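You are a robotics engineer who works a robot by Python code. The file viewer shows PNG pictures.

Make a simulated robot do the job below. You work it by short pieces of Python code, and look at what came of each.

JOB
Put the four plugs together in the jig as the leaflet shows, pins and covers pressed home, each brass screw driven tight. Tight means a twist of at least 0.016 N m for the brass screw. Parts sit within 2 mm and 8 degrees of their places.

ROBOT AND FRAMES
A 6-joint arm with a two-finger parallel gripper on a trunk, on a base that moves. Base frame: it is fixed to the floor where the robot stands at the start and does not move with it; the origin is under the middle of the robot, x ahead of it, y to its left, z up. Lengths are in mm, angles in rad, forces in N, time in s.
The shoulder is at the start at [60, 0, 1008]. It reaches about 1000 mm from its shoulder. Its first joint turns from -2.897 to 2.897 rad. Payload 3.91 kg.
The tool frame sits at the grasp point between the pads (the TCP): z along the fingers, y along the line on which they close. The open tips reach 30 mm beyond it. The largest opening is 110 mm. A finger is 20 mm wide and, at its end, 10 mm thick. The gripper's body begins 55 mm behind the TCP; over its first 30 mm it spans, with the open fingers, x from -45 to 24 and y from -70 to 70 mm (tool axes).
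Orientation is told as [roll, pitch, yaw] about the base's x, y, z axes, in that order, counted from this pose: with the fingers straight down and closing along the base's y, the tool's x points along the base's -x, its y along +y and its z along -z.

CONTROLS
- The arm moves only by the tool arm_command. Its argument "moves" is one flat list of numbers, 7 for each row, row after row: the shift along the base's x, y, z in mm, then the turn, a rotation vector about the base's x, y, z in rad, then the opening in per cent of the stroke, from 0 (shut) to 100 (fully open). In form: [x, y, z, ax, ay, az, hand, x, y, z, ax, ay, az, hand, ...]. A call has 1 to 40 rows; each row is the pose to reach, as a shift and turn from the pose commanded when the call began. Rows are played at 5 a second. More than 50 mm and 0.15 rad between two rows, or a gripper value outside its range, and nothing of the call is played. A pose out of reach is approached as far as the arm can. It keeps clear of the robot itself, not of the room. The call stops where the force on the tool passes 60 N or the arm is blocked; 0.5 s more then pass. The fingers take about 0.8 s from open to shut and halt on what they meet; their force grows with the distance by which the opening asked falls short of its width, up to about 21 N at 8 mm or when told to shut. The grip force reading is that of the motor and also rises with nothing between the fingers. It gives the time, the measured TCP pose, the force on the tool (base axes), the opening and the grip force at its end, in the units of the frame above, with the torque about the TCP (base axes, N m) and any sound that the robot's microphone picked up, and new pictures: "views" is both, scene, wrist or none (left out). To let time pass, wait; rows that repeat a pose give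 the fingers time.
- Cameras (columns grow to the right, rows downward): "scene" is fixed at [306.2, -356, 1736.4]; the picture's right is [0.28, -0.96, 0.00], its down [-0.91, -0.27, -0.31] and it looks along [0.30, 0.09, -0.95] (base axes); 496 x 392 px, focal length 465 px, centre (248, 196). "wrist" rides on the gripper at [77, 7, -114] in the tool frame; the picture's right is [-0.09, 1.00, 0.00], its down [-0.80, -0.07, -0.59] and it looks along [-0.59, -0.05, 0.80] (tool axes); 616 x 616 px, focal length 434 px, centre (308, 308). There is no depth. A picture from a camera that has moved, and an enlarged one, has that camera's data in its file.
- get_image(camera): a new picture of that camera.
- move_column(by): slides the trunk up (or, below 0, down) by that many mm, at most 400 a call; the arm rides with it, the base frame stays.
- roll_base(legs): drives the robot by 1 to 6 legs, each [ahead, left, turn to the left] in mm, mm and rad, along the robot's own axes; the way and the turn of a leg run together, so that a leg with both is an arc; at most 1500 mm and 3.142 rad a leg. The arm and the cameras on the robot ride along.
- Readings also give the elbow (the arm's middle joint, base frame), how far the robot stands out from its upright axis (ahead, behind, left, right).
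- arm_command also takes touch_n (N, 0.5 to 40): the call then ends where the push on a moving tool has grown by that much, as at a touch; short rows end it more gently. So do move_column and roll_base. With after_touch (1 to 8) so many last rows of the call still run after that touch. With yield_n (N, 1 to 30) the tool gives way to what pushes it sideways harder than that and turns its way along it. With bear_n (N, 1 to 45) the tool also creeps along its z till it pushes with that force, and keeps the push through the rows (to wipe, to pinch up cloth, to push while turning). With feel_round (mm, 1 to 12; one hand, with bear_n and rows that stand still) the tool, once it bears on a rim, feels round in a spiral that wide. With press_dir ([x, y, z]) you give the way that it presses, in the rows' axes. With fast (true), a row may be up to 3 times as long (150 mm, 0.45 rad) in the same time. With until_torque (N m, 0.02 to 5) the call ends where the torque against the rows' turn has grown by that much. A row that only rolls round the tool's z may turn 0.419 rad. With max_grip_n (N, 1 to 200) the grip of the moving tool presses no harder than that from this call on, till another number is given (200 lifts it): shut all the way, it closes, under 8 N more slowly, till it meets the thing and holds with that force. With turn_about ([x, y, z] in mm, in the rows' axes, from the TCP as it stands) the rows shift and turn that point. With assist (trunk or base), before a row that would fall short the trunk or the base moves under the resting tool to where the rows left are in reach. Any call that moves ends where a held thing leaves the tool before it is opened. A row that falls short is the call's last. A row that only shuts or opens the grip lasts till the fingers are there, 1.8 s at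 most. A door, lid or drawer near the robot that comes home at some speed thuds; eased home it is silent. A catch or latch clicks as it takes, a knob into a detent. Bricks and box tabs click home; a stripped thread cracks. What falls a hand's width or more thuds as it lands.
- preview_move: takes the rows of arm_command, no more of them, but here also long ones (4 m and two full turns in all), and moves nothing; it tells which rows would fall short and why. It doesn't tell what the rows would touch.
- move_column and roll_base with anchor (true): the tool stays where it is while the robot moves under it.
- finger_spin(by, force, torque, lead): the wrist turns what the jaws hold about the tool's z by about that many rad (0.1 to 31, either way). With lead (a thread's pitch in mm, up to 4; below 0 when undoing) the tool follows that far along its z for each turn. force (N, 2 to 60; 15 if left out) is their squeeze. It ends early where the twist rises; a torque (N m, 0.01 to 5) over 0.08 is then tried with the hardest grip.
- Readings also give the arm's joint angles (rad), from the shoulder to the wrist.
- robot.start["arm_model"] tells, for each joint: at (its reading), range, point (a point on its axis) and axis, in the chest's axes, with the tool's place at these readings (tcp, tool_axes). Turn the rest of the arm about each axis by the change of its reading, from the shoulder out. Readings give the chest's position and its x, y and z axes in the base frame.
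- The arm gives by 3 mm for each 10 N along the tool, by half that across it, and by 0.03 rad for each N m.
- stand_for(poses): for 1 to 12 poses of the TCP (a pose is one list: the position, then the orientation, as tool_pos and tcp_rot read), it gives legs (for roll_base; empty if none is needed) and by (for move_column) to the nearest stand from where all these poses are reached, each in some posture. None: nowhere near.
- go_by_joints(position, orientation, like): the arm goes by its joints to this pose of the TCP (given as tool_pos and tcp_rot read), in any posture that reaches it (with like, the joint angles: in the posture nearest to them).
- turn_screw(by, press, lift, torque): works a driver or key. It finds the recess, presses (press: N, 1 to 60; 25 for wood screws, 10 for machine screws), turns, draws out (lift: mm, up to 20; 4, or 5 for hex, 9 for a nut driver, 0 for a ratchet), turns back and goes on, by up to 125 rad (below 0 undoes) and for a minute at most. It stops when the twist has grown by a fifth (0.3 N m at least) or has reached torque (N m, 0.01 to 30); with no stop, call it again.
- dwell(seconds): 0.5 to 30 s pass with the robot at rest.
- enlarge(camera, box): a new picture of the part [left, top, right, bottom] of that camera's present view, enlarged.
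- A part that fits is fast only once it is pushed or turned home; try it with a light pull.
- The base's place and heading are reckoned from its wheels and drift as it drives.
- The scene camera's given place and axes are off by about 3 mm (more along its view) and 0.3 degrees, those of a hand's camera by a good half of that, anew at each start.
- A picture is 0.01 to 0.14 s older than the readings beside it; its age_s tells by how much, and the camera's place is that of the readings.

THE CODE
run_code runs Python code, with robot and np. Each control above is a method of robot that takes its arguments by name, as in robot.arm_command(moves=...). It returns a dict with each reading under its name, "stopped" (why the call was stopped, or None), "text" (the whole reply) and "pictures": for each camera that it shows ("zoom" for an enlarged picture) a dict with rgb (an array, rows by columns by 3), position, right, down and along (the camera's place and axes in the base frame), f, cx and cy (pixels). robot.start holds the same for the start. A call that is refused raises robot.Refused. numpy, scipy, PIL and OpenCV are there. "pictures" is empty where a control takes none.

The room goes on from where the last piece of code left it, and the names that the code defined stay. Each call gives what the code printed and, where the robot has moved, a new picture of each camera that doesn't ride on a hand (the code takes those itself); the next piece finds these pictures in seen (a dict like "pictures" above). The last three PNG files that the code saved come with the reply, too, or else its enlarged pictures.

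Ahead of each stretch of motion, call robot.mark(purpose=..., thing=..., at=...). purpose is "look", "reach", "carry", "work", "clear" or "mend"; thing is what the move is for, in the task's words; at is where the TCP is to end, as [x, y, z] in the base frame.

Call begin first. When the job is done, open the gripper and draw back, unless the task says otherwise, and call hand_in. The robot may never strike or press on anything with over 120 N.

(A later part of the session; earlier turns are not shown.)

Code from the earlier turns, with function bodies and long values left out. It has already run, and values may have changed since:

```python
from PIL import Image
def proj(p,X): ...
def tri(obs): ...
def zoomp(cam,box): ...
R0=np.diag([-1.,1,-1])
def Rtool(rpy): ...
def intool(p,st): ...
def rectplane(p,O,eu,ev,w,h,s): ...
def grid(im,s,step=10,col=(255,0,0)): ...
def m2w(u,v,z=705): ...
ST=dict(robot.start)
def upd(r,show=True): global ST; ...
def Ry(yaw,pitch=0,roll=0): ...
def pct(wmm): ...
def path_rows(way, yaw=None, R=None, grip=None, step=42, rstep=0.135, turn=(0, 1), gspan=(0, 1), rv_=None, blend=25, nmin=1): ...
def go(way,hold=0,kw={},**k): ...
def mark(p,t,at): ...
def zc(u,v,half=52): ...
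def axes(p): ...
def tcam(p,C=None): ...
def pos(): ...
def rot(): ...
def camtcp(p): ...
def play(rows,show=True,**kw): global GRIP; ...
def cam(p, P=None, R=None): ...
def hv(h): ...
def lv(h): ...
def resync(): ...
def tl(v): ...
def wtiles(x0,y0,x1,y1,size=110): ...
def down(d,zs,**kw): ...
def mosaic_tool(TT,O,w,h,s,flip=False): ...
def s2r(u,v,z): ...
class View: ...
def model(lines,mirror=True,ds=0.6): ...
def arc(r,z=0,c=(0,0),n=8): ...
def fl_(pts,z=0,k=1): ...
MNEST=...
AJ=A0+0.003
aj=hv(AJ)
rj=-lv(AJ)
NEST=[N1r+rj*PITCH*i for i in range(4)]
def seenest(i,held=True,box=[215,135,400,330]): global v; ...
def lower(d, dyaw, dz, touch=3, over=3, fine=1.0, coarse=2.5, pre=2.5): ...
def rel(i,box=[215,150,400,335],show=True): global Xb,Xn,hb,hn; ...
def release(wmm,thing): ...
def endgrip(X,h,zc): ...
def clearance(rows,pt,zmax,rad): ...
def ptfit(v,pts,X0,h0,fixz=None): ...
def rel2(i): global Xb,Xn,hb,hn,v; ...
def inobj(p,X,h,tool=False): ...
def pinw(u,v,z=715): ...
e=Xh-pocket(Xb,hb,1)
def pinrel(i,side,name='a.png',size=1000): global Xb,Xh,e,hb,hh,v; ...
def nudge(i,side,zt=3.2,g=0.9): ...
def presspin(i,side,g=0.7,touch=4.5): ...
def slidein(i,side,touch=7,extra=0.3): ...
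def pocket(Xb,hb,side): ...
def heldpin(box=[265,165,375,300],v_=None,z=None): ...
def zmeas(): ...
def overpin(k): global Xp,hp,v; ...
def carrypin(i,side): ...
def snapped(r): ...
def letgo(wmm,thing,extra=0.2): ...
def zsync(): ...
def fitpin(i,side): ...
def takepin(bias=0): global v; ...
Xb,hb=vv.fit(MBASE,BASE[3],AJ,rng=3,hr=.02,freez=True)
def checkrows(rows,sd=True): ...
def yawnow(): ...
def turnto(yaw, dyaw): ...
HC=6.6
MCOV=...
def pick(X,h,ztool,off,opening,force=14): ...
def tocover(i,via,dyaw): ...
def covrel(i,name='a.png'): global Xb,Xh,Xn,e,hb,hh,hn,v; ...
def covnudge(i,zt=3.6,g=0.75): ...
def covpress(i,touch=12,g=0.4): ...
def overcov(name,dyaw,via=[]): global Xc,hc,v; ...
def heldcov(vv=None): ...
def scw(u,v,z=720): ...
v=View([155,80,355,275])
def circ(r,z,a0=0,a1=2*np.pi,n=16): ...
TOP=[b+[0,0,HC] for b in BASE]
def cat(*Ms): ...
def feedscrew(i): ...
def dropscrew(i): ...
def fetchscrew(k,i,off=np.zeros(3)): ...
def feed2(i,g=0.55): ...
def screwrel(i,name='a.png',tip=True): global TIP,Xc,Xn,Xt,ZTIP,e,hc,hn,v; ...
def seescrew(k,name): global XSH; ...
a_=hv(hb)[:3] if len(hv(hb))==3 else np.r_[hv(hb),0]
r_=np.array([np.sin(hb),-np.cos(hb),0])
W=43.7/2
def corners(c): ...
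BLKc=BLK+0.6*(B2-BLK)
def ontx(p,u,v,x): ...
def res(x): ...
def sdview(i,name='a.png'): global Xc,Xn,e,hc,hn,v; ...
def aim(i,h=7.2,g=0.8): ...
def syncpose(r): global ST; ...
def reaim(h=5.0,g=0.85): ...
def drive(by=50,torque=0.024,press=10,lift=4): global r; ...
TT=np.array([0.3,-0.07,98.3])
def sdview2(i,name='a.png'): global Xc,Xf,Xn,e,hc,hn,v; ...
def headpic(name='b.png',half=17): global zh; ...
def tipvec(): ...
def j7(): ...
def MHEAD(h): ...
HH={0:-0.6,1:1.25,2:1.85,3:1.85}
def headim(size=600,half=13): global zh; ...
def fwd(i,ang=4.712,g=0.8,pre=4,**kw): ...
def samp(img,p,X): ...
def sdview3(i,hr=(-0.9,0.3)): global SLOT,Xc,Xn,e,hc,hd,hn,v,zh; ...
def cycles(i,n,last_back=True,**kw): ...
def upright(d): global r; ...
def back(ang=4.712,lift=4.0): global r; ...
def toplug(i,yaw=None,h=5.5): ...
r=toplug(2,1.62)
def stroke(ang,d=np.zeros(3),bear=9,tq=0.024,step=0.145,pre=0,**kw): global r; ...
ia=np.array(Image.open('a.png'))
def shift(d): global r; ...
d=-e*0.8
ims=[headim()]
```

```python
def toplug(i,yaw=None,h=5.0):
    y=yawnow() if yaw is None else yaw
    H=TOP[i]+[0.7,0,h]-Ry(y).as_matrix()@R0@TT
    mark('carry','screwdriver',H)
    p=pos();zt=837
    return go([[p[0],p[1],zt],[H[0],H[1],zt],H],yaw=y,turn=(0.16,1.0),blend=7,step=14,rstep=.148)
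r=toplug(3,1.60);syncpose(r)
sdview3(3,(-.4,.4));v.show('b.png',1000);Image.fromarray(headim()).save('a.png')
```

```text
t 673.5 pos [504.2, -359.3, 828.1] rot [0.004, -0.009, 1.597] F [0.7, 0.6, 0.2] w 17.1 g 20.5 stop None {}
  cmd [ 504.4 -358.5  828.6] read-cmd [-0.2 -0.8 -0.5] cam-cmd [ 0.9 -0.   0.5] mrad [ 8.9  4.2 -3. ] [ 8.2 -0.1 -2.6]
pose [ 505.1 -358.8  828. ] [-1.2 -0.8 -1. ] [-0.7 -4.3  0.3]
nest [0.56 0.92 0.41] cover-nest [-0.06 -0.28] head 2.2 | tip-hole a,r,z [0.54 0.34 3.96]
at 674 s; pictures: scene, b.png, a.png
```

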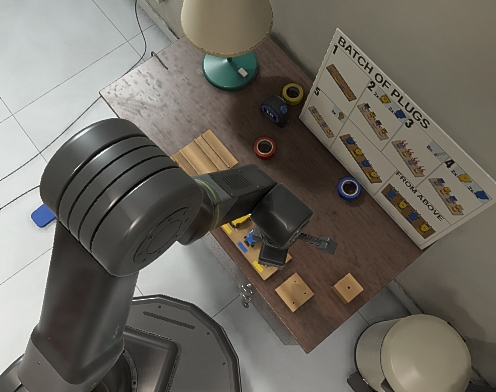

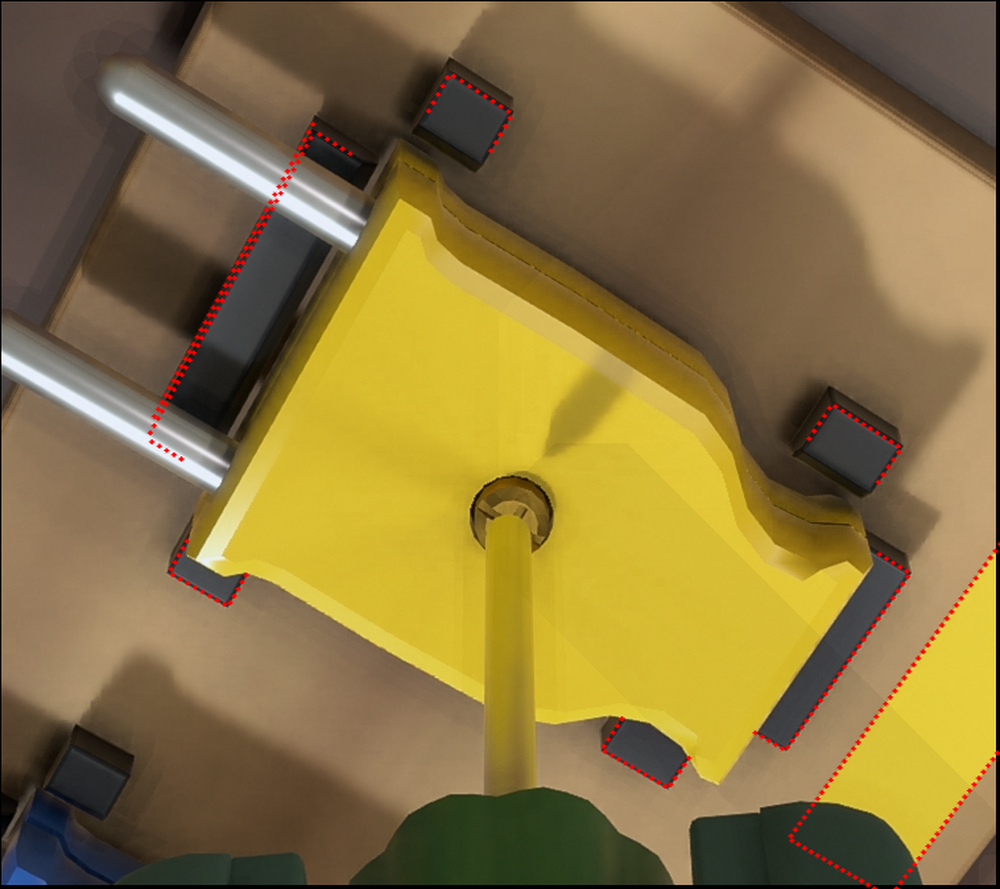

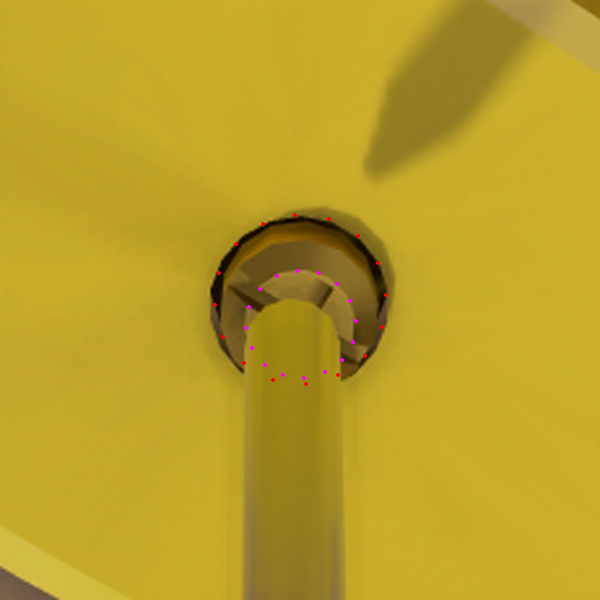

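```python
d=-e*0.7;d[2]=-0.5
upright(d);HH[3]=2.0;sdview3(3,(-.4,.4))
mark('work','brass screw',pos()-[0,0,4])
cycles(3,4,step=0.25,tq=0.03,pre=3)
```

```text
[-0.009, 0.003, 1.602] [0.0, -0.4, -0.4]
pose [ 503.8 -357.2  827.5] [-0.2  0.7  0.1] [ 1.  -2.   0.6]
nest [ 0.84  0.41 -0.32] cover-nest [-0.12 -0.31] head 2.17 | tip-hole a,r,z [-0.12 -0.24  4.14]
stroke: None None [502.4, -358.2, 822.8] [-0.004, 0.009, -3.109] F [-0.1, -1.2, 7.3] T [-0.11, 0.02, 0.01] took 5.2 j7 -2.086 2.613
pose [ 502.5 -358.2  822.7] [ 0.5  0.2 -1.1] [0.5 0.6 1.9]
nest [0.29 0.33 0.  ] cover-nest [-0.25 -0.4 ] head 2.06 | tip-hole a,r,z [-0.58  0.01 -0.9 ]
back: took 3.6 j7 -2.075 [0.0, 0.004, 1.599] F [0.4, 0.1, 0.3] None None
pose [ 503.3 -359.   825.9] [-0.4  0.9 -0.3] [ 2.1 -2.8  0.3]
nest [-0.18 -0.83  0.09] cover-nest [-0.33 -0.71] head 1.67 | tip-hole a,r,z [0.2  0.93 2.19]
stroke: None None [503.3, -357.3, 824.9] [0.0, 0.014, -3.115] F [0.2, -0.3, 9.5] T [-0.15, -0.09, 0.0] took 5.2 j7 -2.075 2.623
pose [ 503.7 -357.6  824.1] [-0.1  0.8  0.5] [0.4 2.5 4.6]
nest [ 0.13  0.45 -0.33] cover-nest [-0.16 -0.53] head 0.86 | tip-hole a,r,z [ 0.81 -0.99  0.76]
back: took 3.6 j7 -2.077 [-0.002, 0.004, 1.603] F [-0.7, -0.2, -0.3] None None
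pose [ 504.2 -356.8  826.7] [ 0.6  1.3 -0.1] [ 1.8 -1.   0.4]
nest [0.04 0.45 0.03] cover-nest [-0.34 -0.74] head 0.95 | tip-hole a,r,z [ 0.38 -0.34  3.  ]
stroke: None None [502.1, -357.7, 821.6] [0.0, 0.0, -3.114] F [-0.4, -1.3, 10.1] T [-0.17, 0.03, -0.02] took 5.2 j7 -2.077 2.632
pose [ 503.5 -357.1  821.8] [-2.1 -0.8 -1.7] [ 1.5 -2.8  0.2]
nest [ 0.14  0.57 -0.03] cover-nest [-0.26 -0.83] head 0.23 | tip-hole a,r,z [-0.54 -0.   -1.77]
back: took 3.6 j7 -2.066 [-0.003, 0.005, 1.597] F [-0.5, 0.1, 0.7] None None
pose [ 503.5 -357.2  825.7] [-0.5  0.2 -1.8] [2.2 0.7 1.1]
nest [ 0.02 -0.29  0.68] cover-nest [-0.34 -0.74] head 0.59 | tip-hole a,r,z [-0.19 -0.18  1.37]
stroke: None None [503.7, -357.4, 822.3] [-0.002, -0.002, -3.108] F [-2.1, -1.4, 10.0] T [-0.08, 0.12, 0.0] took 5.2 j7 -2.066 2.625
pose [ 503.4 -357.3  822.3] [ 1.3  0.2 -1.2] [2.1 1.  1.6]
nest [-0.81  0.97 -0.19] cover-nest [-0.03 -0.66] head -0.13 | tip-hole a,r,z [-0.01 -0.22 -1.18]
back: took 3.7 j7 -2.084 [-0.006, 0.004, 1.607] F [-0.4, -0.1, 0.0] None None
pose [ 504.8 -357.6  824.8] [-2.   0.2 -2.9] [ 2.9 -0.7 -1.3]
nest [ 1.22  0.35 -0.55] cover-nest [ 0.21 -0.79] head 0.08 | tip-hole a,r,z [0.04 0.37 1.73]
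at 709 s; pictures: scene, a.png
```

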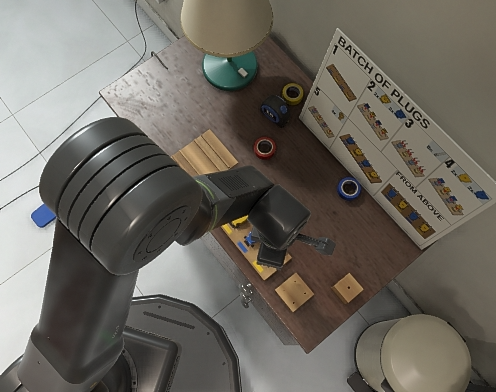

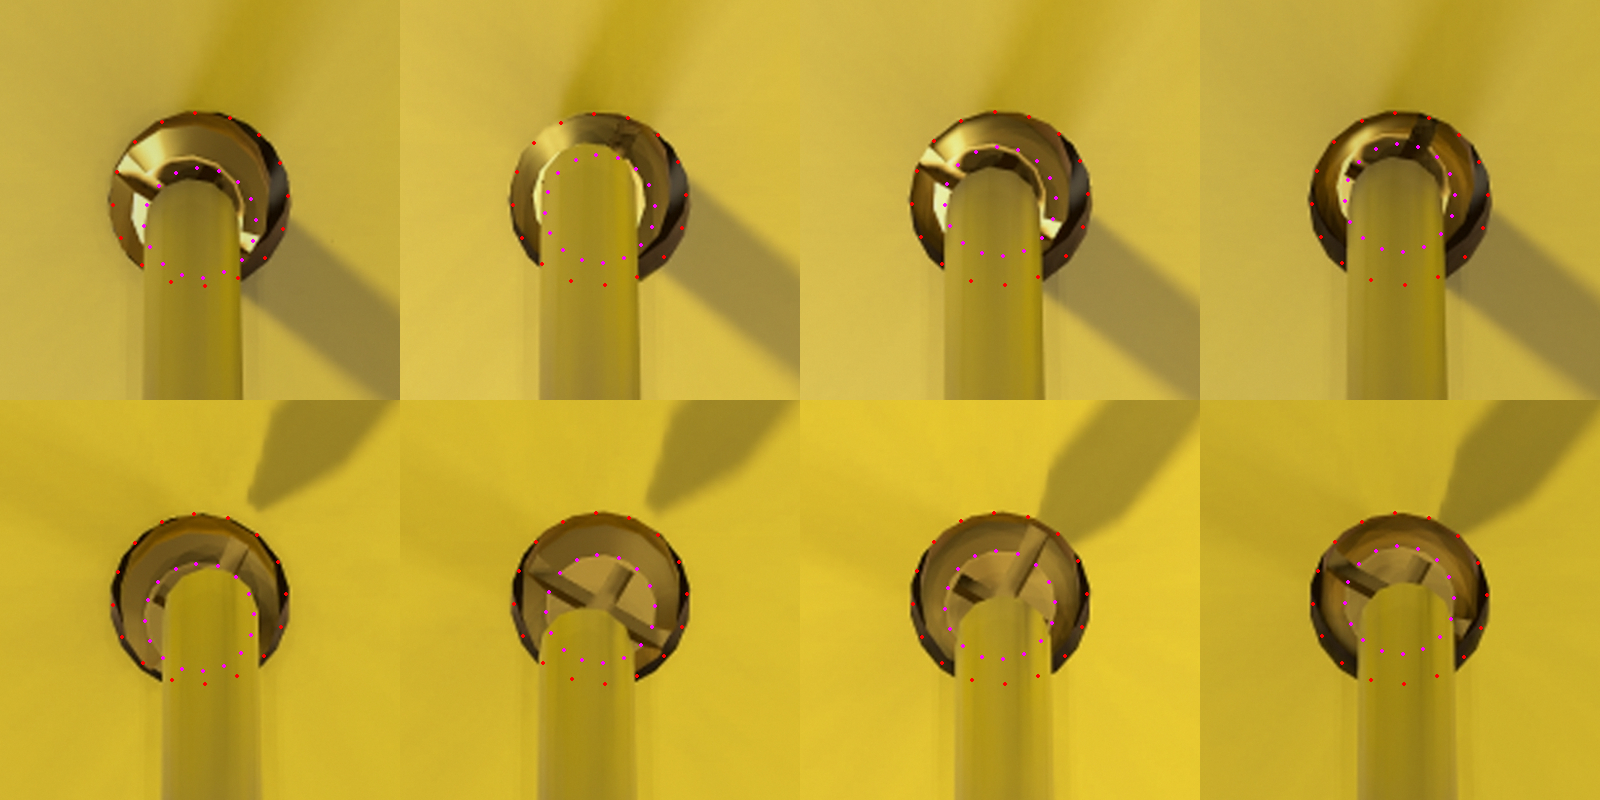

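```python
cycles(3,1,step=0.145,tq=0.024,pre=3)
ims=[np.array(Image.open('a.png'))]
if not r['stopped'] and not r.get('heard'):
    if np.hypot(*e[:2])>1.1:
        d=-e*0.8;d[2]=0.7;shift(d);sdview3(3,(-.4,.3))
    if np.hypot(*e[:2])<=1.1:
        ims.append(fwd(3,ang=2.4,step=0.07,pre=3)[100:500,100:500])
Image.fromarray(np.hstack(ims)).save('a.png')
```

```text
stroke: None None [503.3, -357.8, 822.3] [0.0, 0.007, -3.111] F [0.5, -2.2, 6.9] T [-0.15, -0.04, 0.0] took 7.6 j7 -2.084 2.621
pose [ 503.5 -357.8  822. ] [ 0.2  0.3 -0.7] [ 3.7  1.1 -2.4]
nest [-0.01  1.35 -0.14] cover-nest [ 0.03 -0.19] head -0.82 | tip-hole a,r,z [ 0.69  0.05 -1.48]
back: took 3.7 j7 -2.091 [-0.006, 0.0, 1.605] F [0.2, 0.0, 0.0] None None
pose [ 503.6 -358.8  825.7] [ 1.   0.1 -1. ] [0.2 0.4 0.1]
nest [0.52 0.48 0.7 ] cover-nest [-0.09 -0.22] head -0.4 | tip-hole a,r,z [0.46 0.88 1.34]
stroke: stopped in row 25: the torque grew by the amount asked; the commanded pose is now the measured one None [504.7, -357.3, 822.2] [-0.009, 0.007, 0.167] F [0.2, -0.7, -0.4] T [-0.01, -0.01, -0.02] took 5.9 j7 -2.091 -0.62
pose [ 505.  -357.6  822.2] [ 0.1  0.9 -1.2] [-1.4 -0.5 -2.1]
nest [ 0.74  0.05 -3.67] cover-nest [ 0.53 -0.32] head -0.31 | tip-hole a,r,z [-0.88  0.53  2.21]
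at 727 s; pictures: scene, a.png
```

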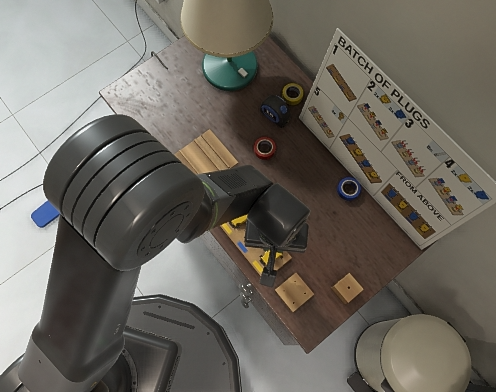

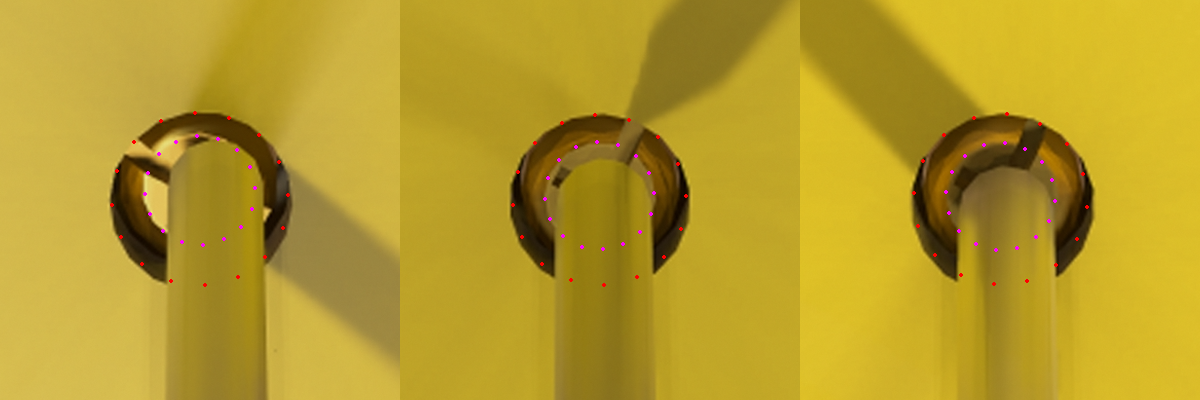

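```python
stroke(0.2,step=0.02,pre=3,tq=0.024)
sdview3(3,(-.4,.4));Image.fromarray(headim()).save('a.png')
```

```text
stroke: stopped in row 6: the torque grew by the amount asked; the commanded pose is now the measured one None [504.8, -357.7, 822.7] [-0.012, 0.01, 0.133] F [0.5, -0.8, 1.1] T [-0.07, -0.02, -0.03] took 1.7 j7 -0.62 -0.583
pose [ 505.2 -358.   822.4] [-0.2  0.9 -0.6] [ 2.8 -3.6 -1. ]
nest [-0.43 -0.15  0.11] cover-nest [0.57 0.16] head -0.32 | tip-hole a,r,z [ 0.28 -0.18 -1.34]
at 728 s; pictures: scene, a.png
```

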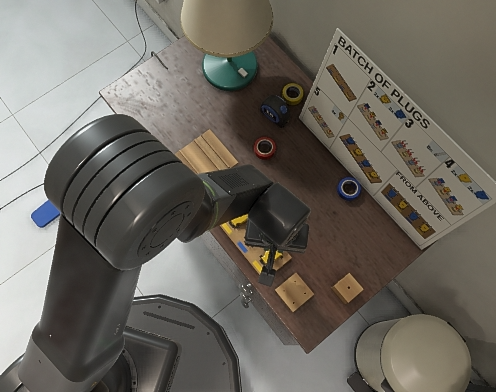

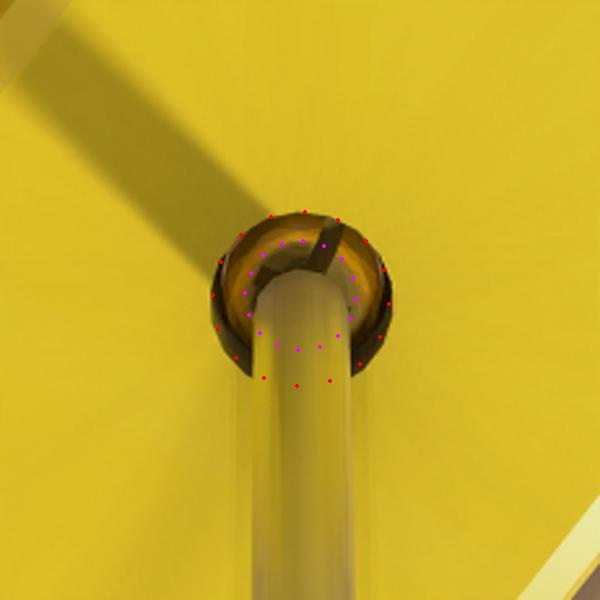

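```python
y=0.02
H=TOP[0]+[0.3,0,3.5]-Ry(y).as_matrix()@R0@TT
mark('mend','brass screw of the first plug',H)
p=pos()
r=go([[p[0],p[1],840],[H[0],H[1],840],H],yaw=y,turn=(0.1,0.9),blend=9,step=24);syncpose(r)
HH[0]=-0.5
sdview3(0,(-.5,.5));v.show('b.png',1000);Image.fromarray(headim()).save('a.png')
```

```text
t 730.8 pos [598.2, -222.4, 825.4] rot [0.001, -0.001, 0.026] F [-0.4, 0.8, -0.4] w 17.1 g 20.6 stop None {}
  cmd [ 598.9 -223.   827.1] read-cmd [-0.7  0.6 -1.7] cam-cmd [-0.4 -0.7 -1.8] mrad [ 1. -1.  6.] [ 0.2 -2.6  6.2]
pose [ 598.6 -222.9  824.7] [-0.2  1.4  0.1] [-0.8 -1.6  0.2]
nest [-0.27 -1.14 -0.26] cover-nest [-0.32 -0.13] head -0.46 | tip-hole a,r,z [-0.1  -1.22  1.36]
at 731 s; pictures: scene, b.png, a.png
```

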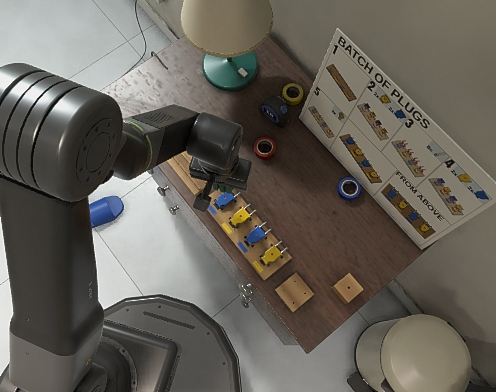

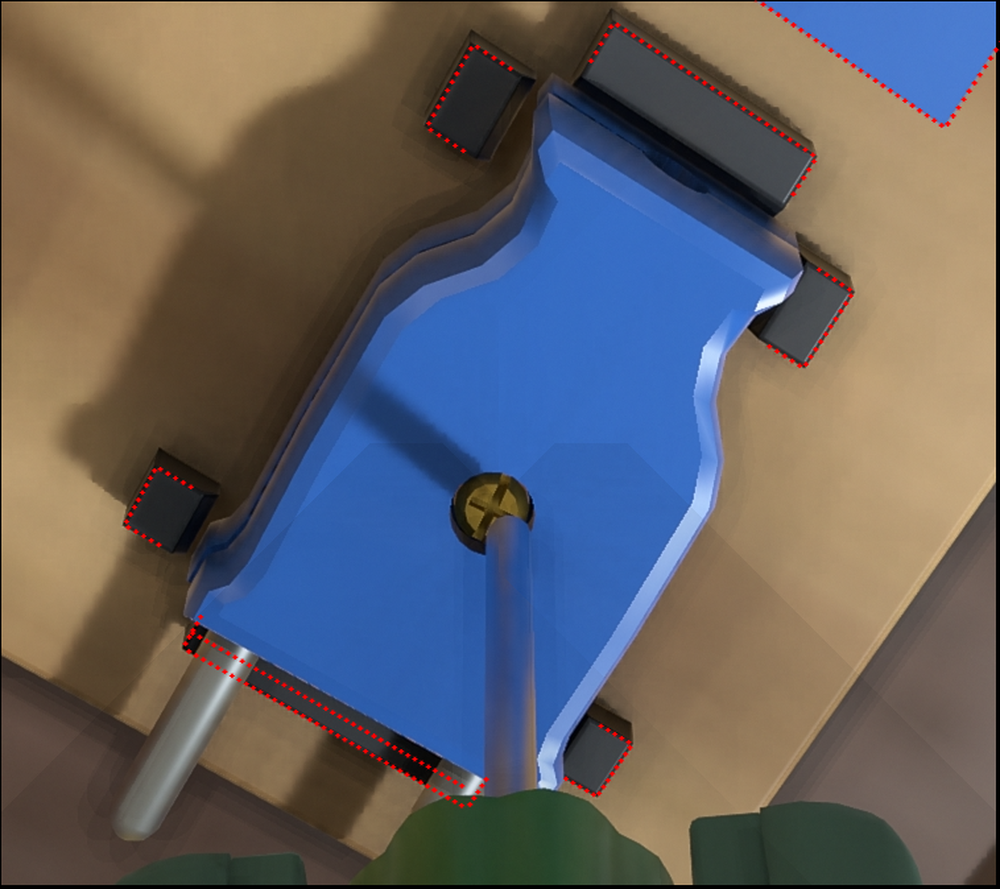

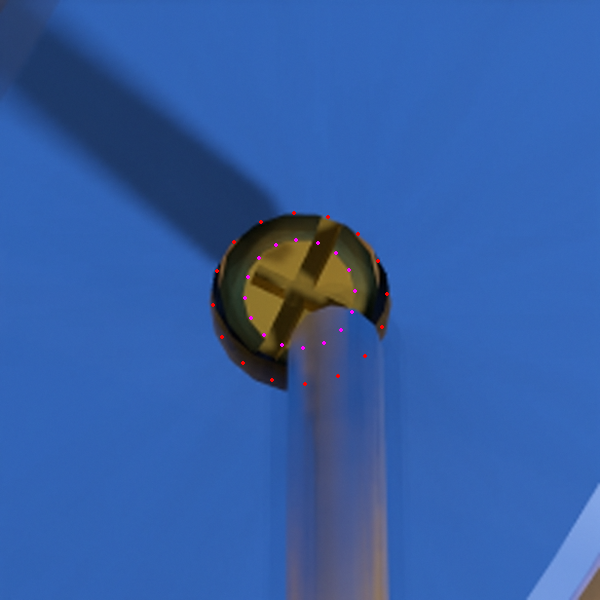

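```python
d=-e*0.8;d[2]=0.5;shift(d);sdview3(0,(-.4,.3));ims=[headim()]
if np.hypot(*e[:2])<=1.0:
    ims.append(fwd(0,ang=-0.7,step=0.1,pre=4,tq=0.08))
Image.fromarray(np.hstack(ims)).save('a.png')
```

```text
pose [ 599.4 -222.9  826.4] [-0.2  0.8 -0.9] [-0.4 -0.6  1.9]
nest [ 0.6  -0.79  0.22] cover-nest [-0.31 -0.17] head -0.39 | tip-hole a,r,z [ 0.05 -0.85  2.49]
stroke: None None [599.8, -223.4, 822.7] [0.003, -0.004, 0.724] F [-0.4, 0.5, 9.3] T [0.11, 0.02, 0.0] took 2.7 j7 -0.143 -0.848
pose [ 600.3 -223.6  821.7] [-0.4  0.8  0.7] [ 0.9 -2.7  1.7]
nest [ 1.45 -0.22  1.28] cover-nest [0.03 0.43] head -0.44 | tip-hole a,r,z [ 0.41 -0.64 -3.18]
at 734 s; pictures: scene, a.png
```

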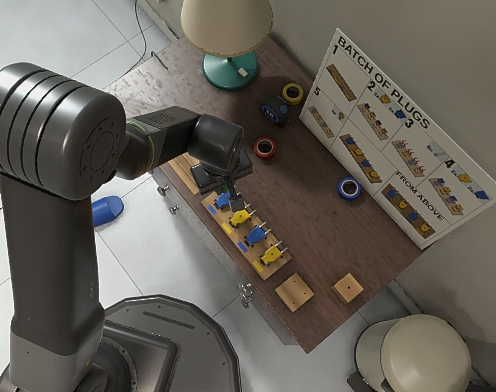

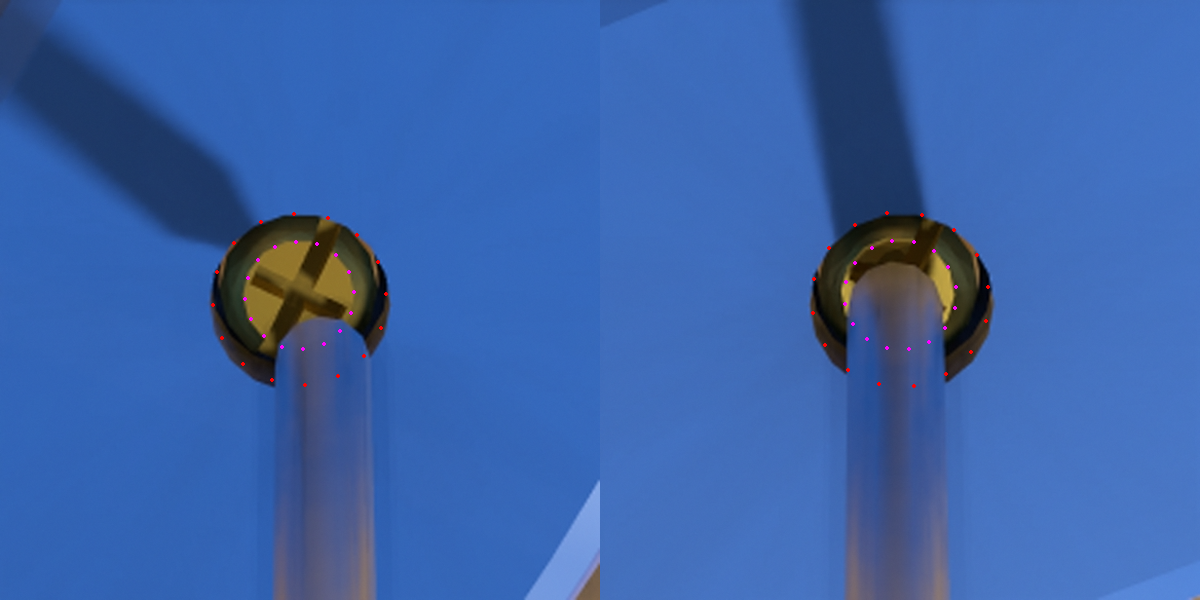

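```python
stroke(1.2,step=0.05,pre=0,tq=0.028)
sdview3(0,(-.4,.4));v.show('b.png',1000);Image.fromarray(headim()).save('a.png')
```

```text
stroke: stopped in row 16: the torque grew by the amount asked; the commanded pose is now the measured one None [598.8, -224.1, 821.2] [0.008, -0.001, -0.002] F [0.8, -0.1, 1.6] T [0.03, -0.04, -0.01] took 5.3 j7 -0.848 -0.124
pose [ 599.3 -224.6  820.5] [-0.5  1.3  0.2] [-1.9 -1.4 -0.7]
nest [-0.03 -0.54 -1.56] cover-nest [ 0.49 -0.22] head -0.18 | tip-hole a,r,z [ 0.37 -0.1  -1.57]
at 739 s; pictures: scene, b.png, a.png
```

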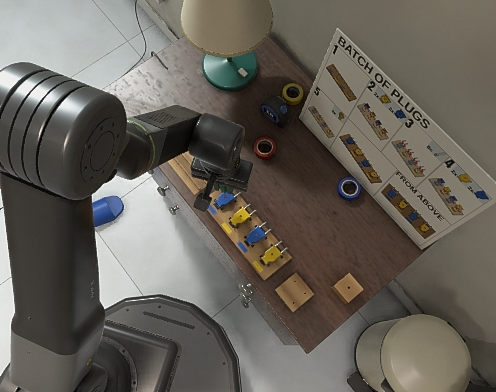

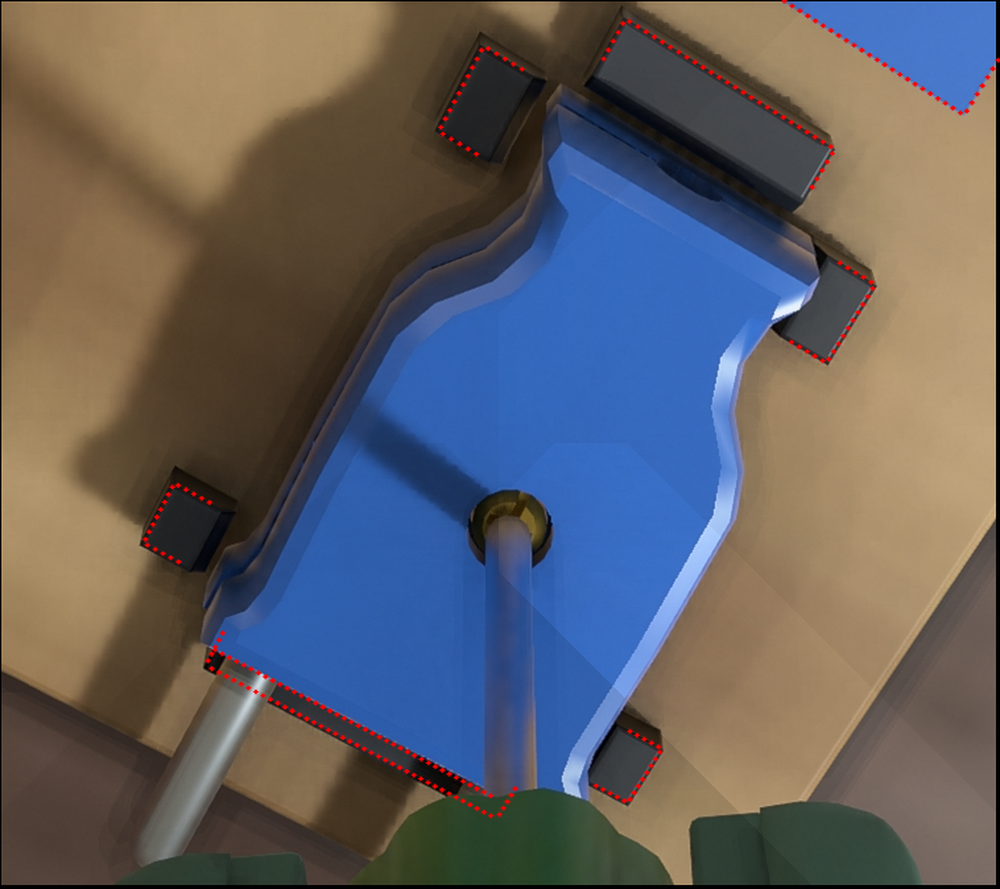

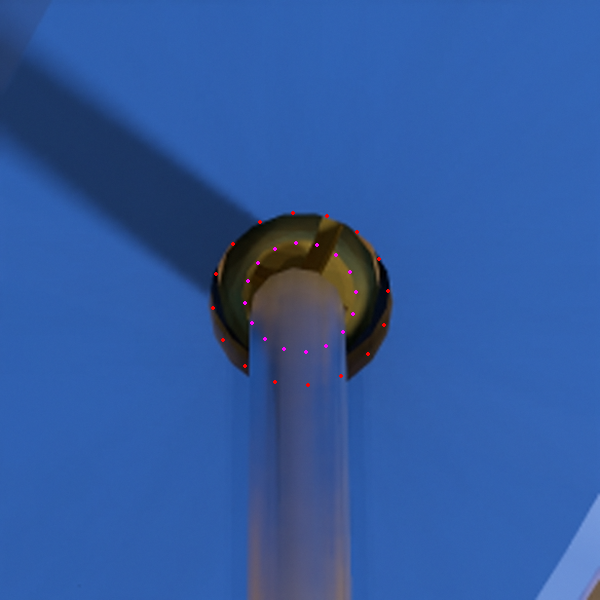

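```python
H=BLKc+[0.5,-0.3,6.5]-Ry(AJ).as_matrix()@R0@TT
mark('carry','screwdriver',[H[0],H[1],802])
p=pos()
r=go([[p[0],p[1],862],[H[0],H[1],866],H],yaw=AJ,turn=(0.12,0.85),blend=30,step=42);syncpose(r)
print(r['text'].split('stops so far')[1],r.get('heard'))
MB=model([[(-W,-W,0),(-W,W,0),(W,W,0)],[(W,-W,0),(-W,-W,0)],[(W,W,0),(W,5,0)],[(W,-W,0),(W,-5,0)]],mirror=False,ds=0.6)
def blockview():
    global v,Xb,e
    v=View([250,105,365,230])
    Xb,hb_=v.fit(MB,BLKc,-0.606,rng=3.2,hr=0,freez=True,zr=1.5)
    e=pos()+tipvec()-Xb;print('block',np.round(Xb-BLKc,2),round(hb_+0.606,3),'tip-hole a,r,z',np.round([e@aj,e@rj,e[2]],2))
    v.marks.append(proj(v.p,np.array([Xb+a_*sa*2.5+r_*sr*2.5 for sa in(-1,1) for sr in(-1,1)])))
    v.show('a.png',1000)
blockview()
```

```text
t 742.4 pos [477.6, -531.9, 849.8] rot [-0.002, -0.001, -0.615] F [-0.8, -0.6, -0.4] w 17.1 g 21.0 stop None {}
  cmd [ 476.4 -532.4  849.8] read-cmd [1.2 0.5 0. ] cam-cmd [ 0.4 -0.4  0.1] mrad [-2.2  0.3 -6.8] [-4.5  1.8 -4.6]
pose [ 477.5 -532.2  849.3] [ 0.8  0.9 -0.1] [-2.2  1.5  2.2]
: 1, the hardest at 87 N None
block [ 0.86  0.58 -1.35] -0.004 tip-hole a,r,z [1.09 0.3  7.31]
at 742 s; pictures: scene, a.png
```

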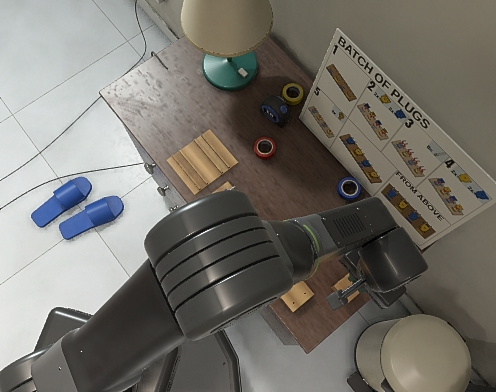

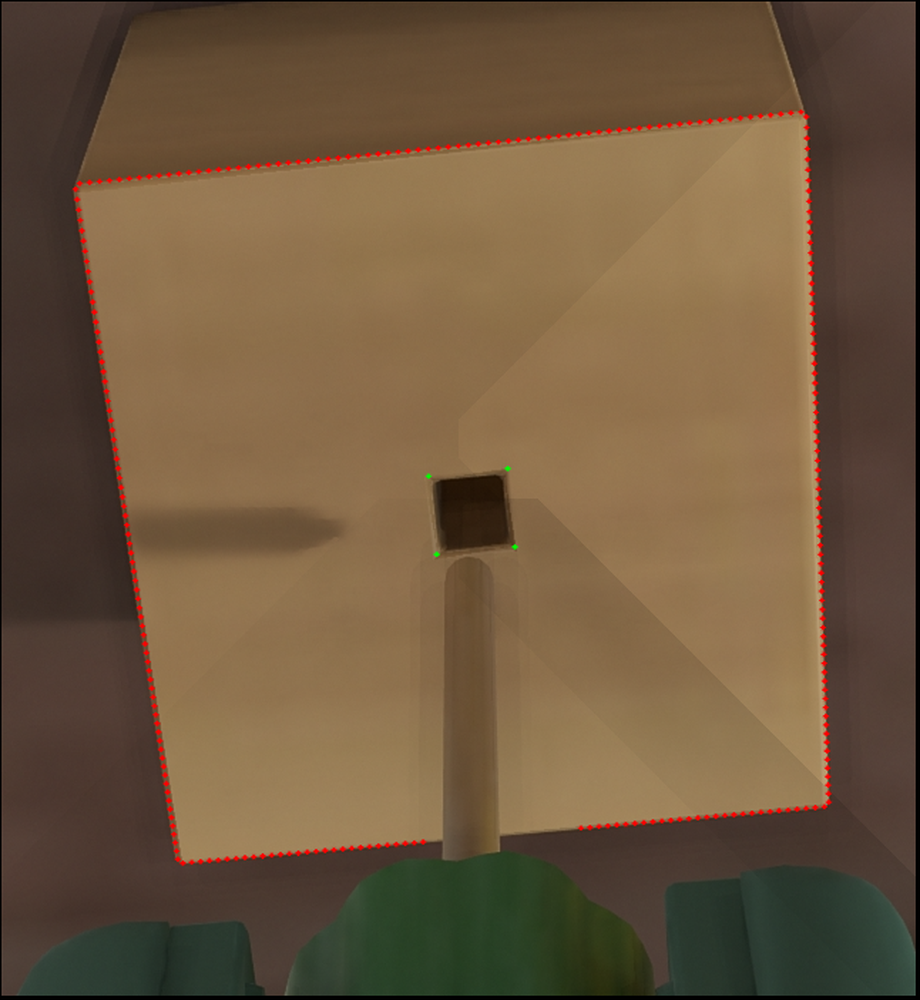

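```python
d=-aj*0.8-rj*0.25
zs=[1.5,3.5,5.5,7,8.5,10,12,15,19,24,29,34,38,41.5,44,45.5,46.7,47.9,49,50,51,52]
r=play([[d[0],d[1],-z_,0,0,0,0] for z_ in zs],touch_n=3)
syncpose(r)
z=zc(308,215,70);Image.fromarray(z['rgb']).resize((1000,1000),Image.LANCZOS).save('a.png')
```

```text
t 747.1 pos [476.1, -530.7, 801.7] rot [-0.003, 0.0, -0.613] F [0.2, 0.2, -0.4] w 17.1 g 21.0 stop stopped in row 21: the force on the tool changed by as much as was asked; the commanded pose now lies on the row's line, as far along as the tool got {}
  cmd [ 477.  -531.5  797.3] read-cmd [-0.9  0.8  4.4] cam-cmd [-0.8 -1.2  4.3] mrad [-0.2  1.4  2. ] [-0.2  1.   3.2]
pose [ 476.4 -531.6  801. ] [-0.1  2.   0.2] [ 0.1 -0.4  1.2]
at 747 s; pictures: scene, a.png
```

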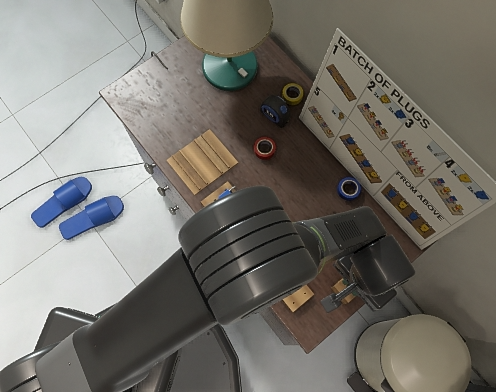

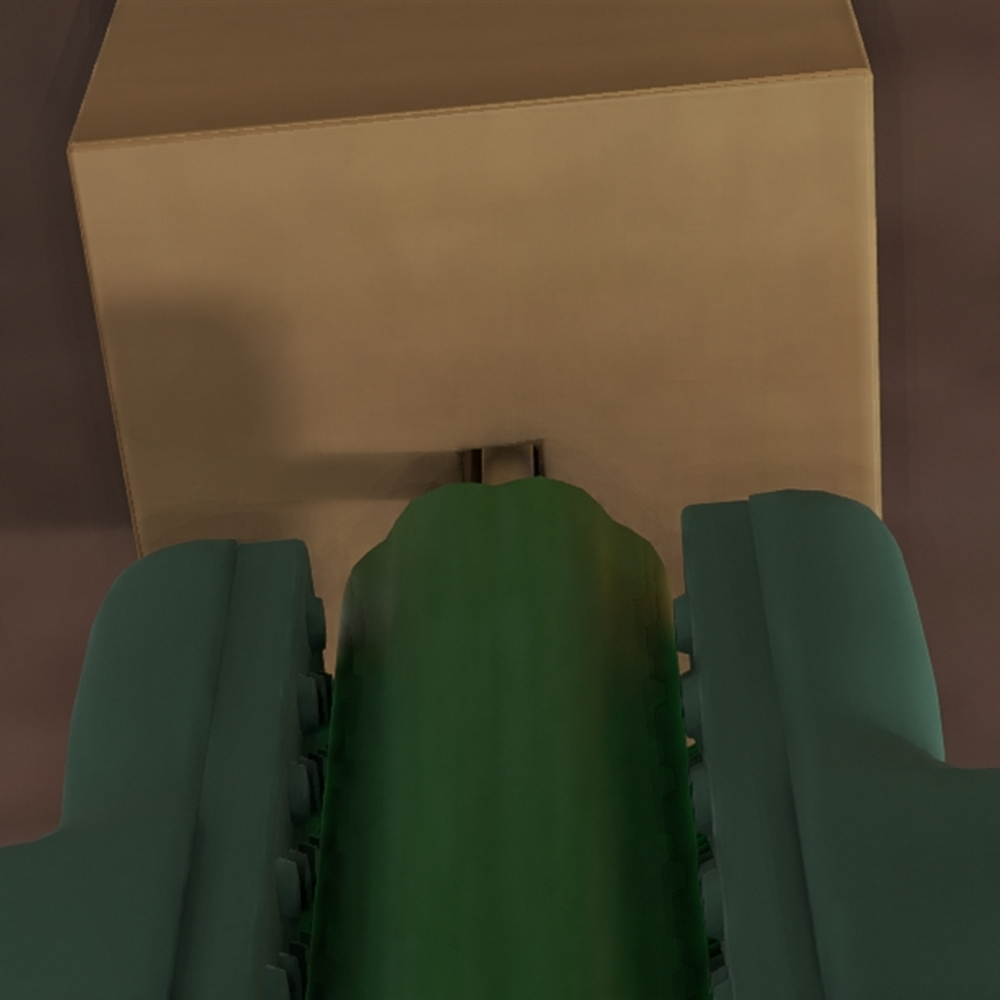

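```python
END=np.array([548,-293,915.])
mark('clear','screwdriver',END)
r=play([[0,0,0,0,0,0,pct(28)],[0,0,0,0,0,0,pct(42)],[0,0,0,0,0,0,pct(42)]])
assert not r['stopped'] and r['width']>35
p=pos()
rows=path_rows([[p[0],p[1],915],END],grip=pct(80),gspan=(0.5,0.95),blend=30,step=42)
checkrows(rows)
r=play(rows)
Image.fromarray(r['pictures']['wrist']['rgb']).save('c.png')
v=View([135,70,470,225]);Image.fromarray(v.raw['rgb']).save('a.png')
z=zoomp('scene',[190,170,390,328]);Image.fromarray(z['rgb']).resize((992,784),Image.LANCZOS).save('b.png')
```

```text
t 748.7 pos [475.9, -530.4, 802.0] rot [-0.007, -0.004, -0.612] F [1.4, -0.3, -0.4] w 42.3 g 0.1 stop None {'mean force': [0.13, -0.08, -0.36]}
  cmd [ 476.4 -531.6  801. ] read-cmd [-0.5  1.2  1. ] cam-cmd [-0.3  0.2  2.3] mrad [-5.6 -1.   1. ] [-7.9 -0.9  0.7]
clear of driver, leaflet, lamp [ 24. 176. 246.]
t 752.0 pos [546.7, -293.8, 913.8] rot [-0.011, 0.0, -0.615] F [-0.4, 0.1, 0.2] w 79.9 g 0.1 stop None {}
  cmd [ 548. -293.  915.] read-cmd [-1.3 -0.8 -1.2] cam-cmd [-1.  -0.9  0.2] mrad [-6.5  4.6 -2. ] [-7.   4.2 -2.8]
at 752 s; pictures: scene, c.png, a.png, b.png
```

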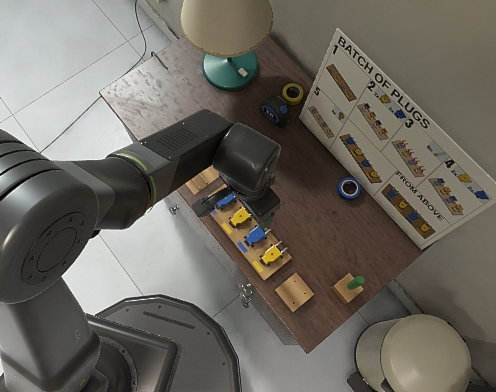

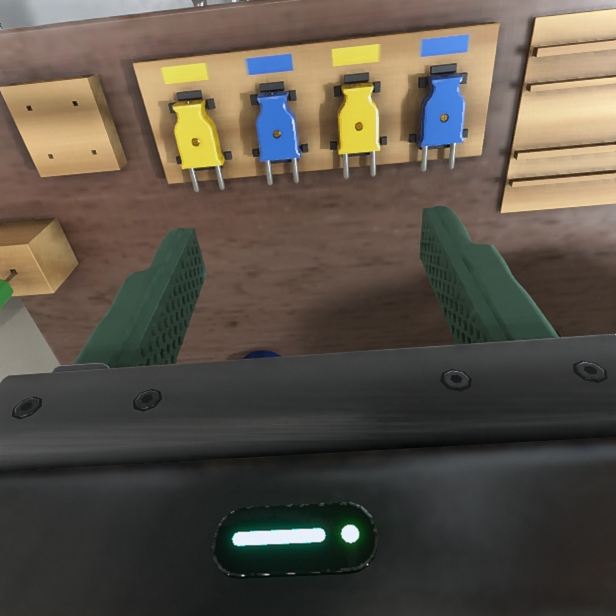

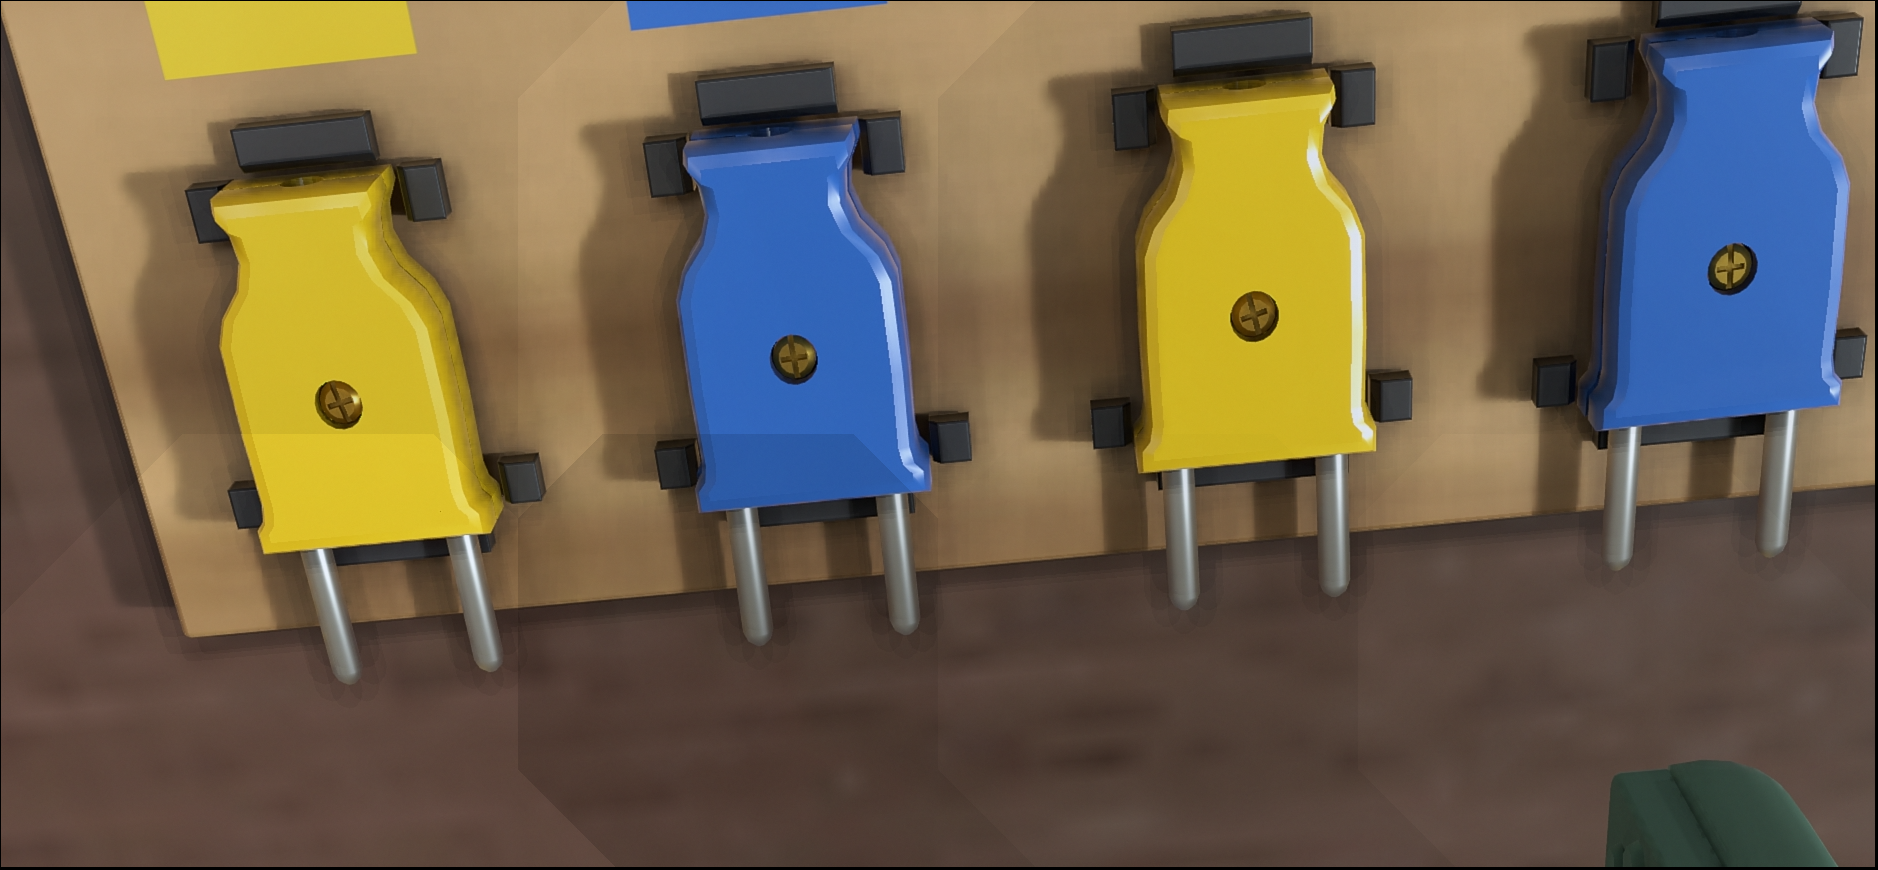

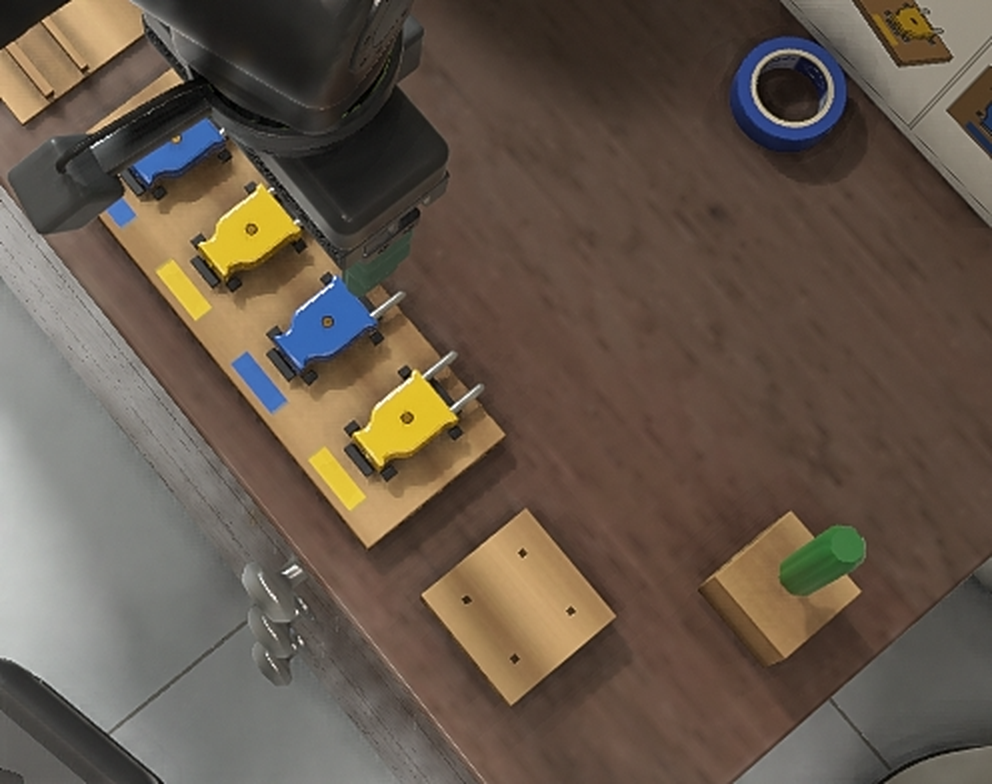

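```python
syncpose(ST)
v=View([135,40,490,215])
for i in range(4):
    Xn,hn=v.fit(MNEST,NEST[i],AJ,rng=3.2,hr=.02,freez=True,zr=1.5)
    Xc,hc=v.fit(MCOV,Xn+aj*3+[0,0,6.75+HC],hn,rng=1.2,hr=.04,freez=True)
    print(i,'nest',np.round(Xn-NEST[i],1),'cover a,r,z off',np.round([(Xc-Xn)@aj-3,(Xc-Xn)@rj,(Xc-Xn)[2]-6.75-HC],2),'turn deg',round(np.degrees(hc-hn),1))
v.show('a.png',1900)
ims=[np.array(Image.fromarray(zc(u_,v_,52)['rgb'])) for u_,v_ in [(443,118),(359,126),(278,134),(197,142)]]
Image.fromarray(np.vstack([np.hstack(ims[:2]),np.hstack(ims[2:])])).save('b.png')
Image.fromarray(np.hstack([robot.start['pictures']['scene']['rgb'],seen['scene']['rgb']])).resize((1984,784),Image.LANCZOS).save('c.png')
```

```text
pose [ 547.2 -293.7  913.9] [-0.3  0.1 -1.4] [-0.5 -0.4 -0.8]
0 nest [-1.4 -0.6  1.1] cover a,r,z off [-5.51  5.64 19.7 ] turn deg 0.8
1 nest [-0.5 -0.3 -4.2] cover a,r,z off [-0.88  0.68  8.18] turn deg 0.0
2 nest [-1.   0.2  1.2] cover a,r,z off [-0.36 -0.39  2.52] turn deg 0.2
3 nest [-0.7  0.7  1.4] cover a,r,z off [-5.5  -6.11 19.82] turn deg 0.1
at 752 s; pictures: a.png, b.png, c.png
```

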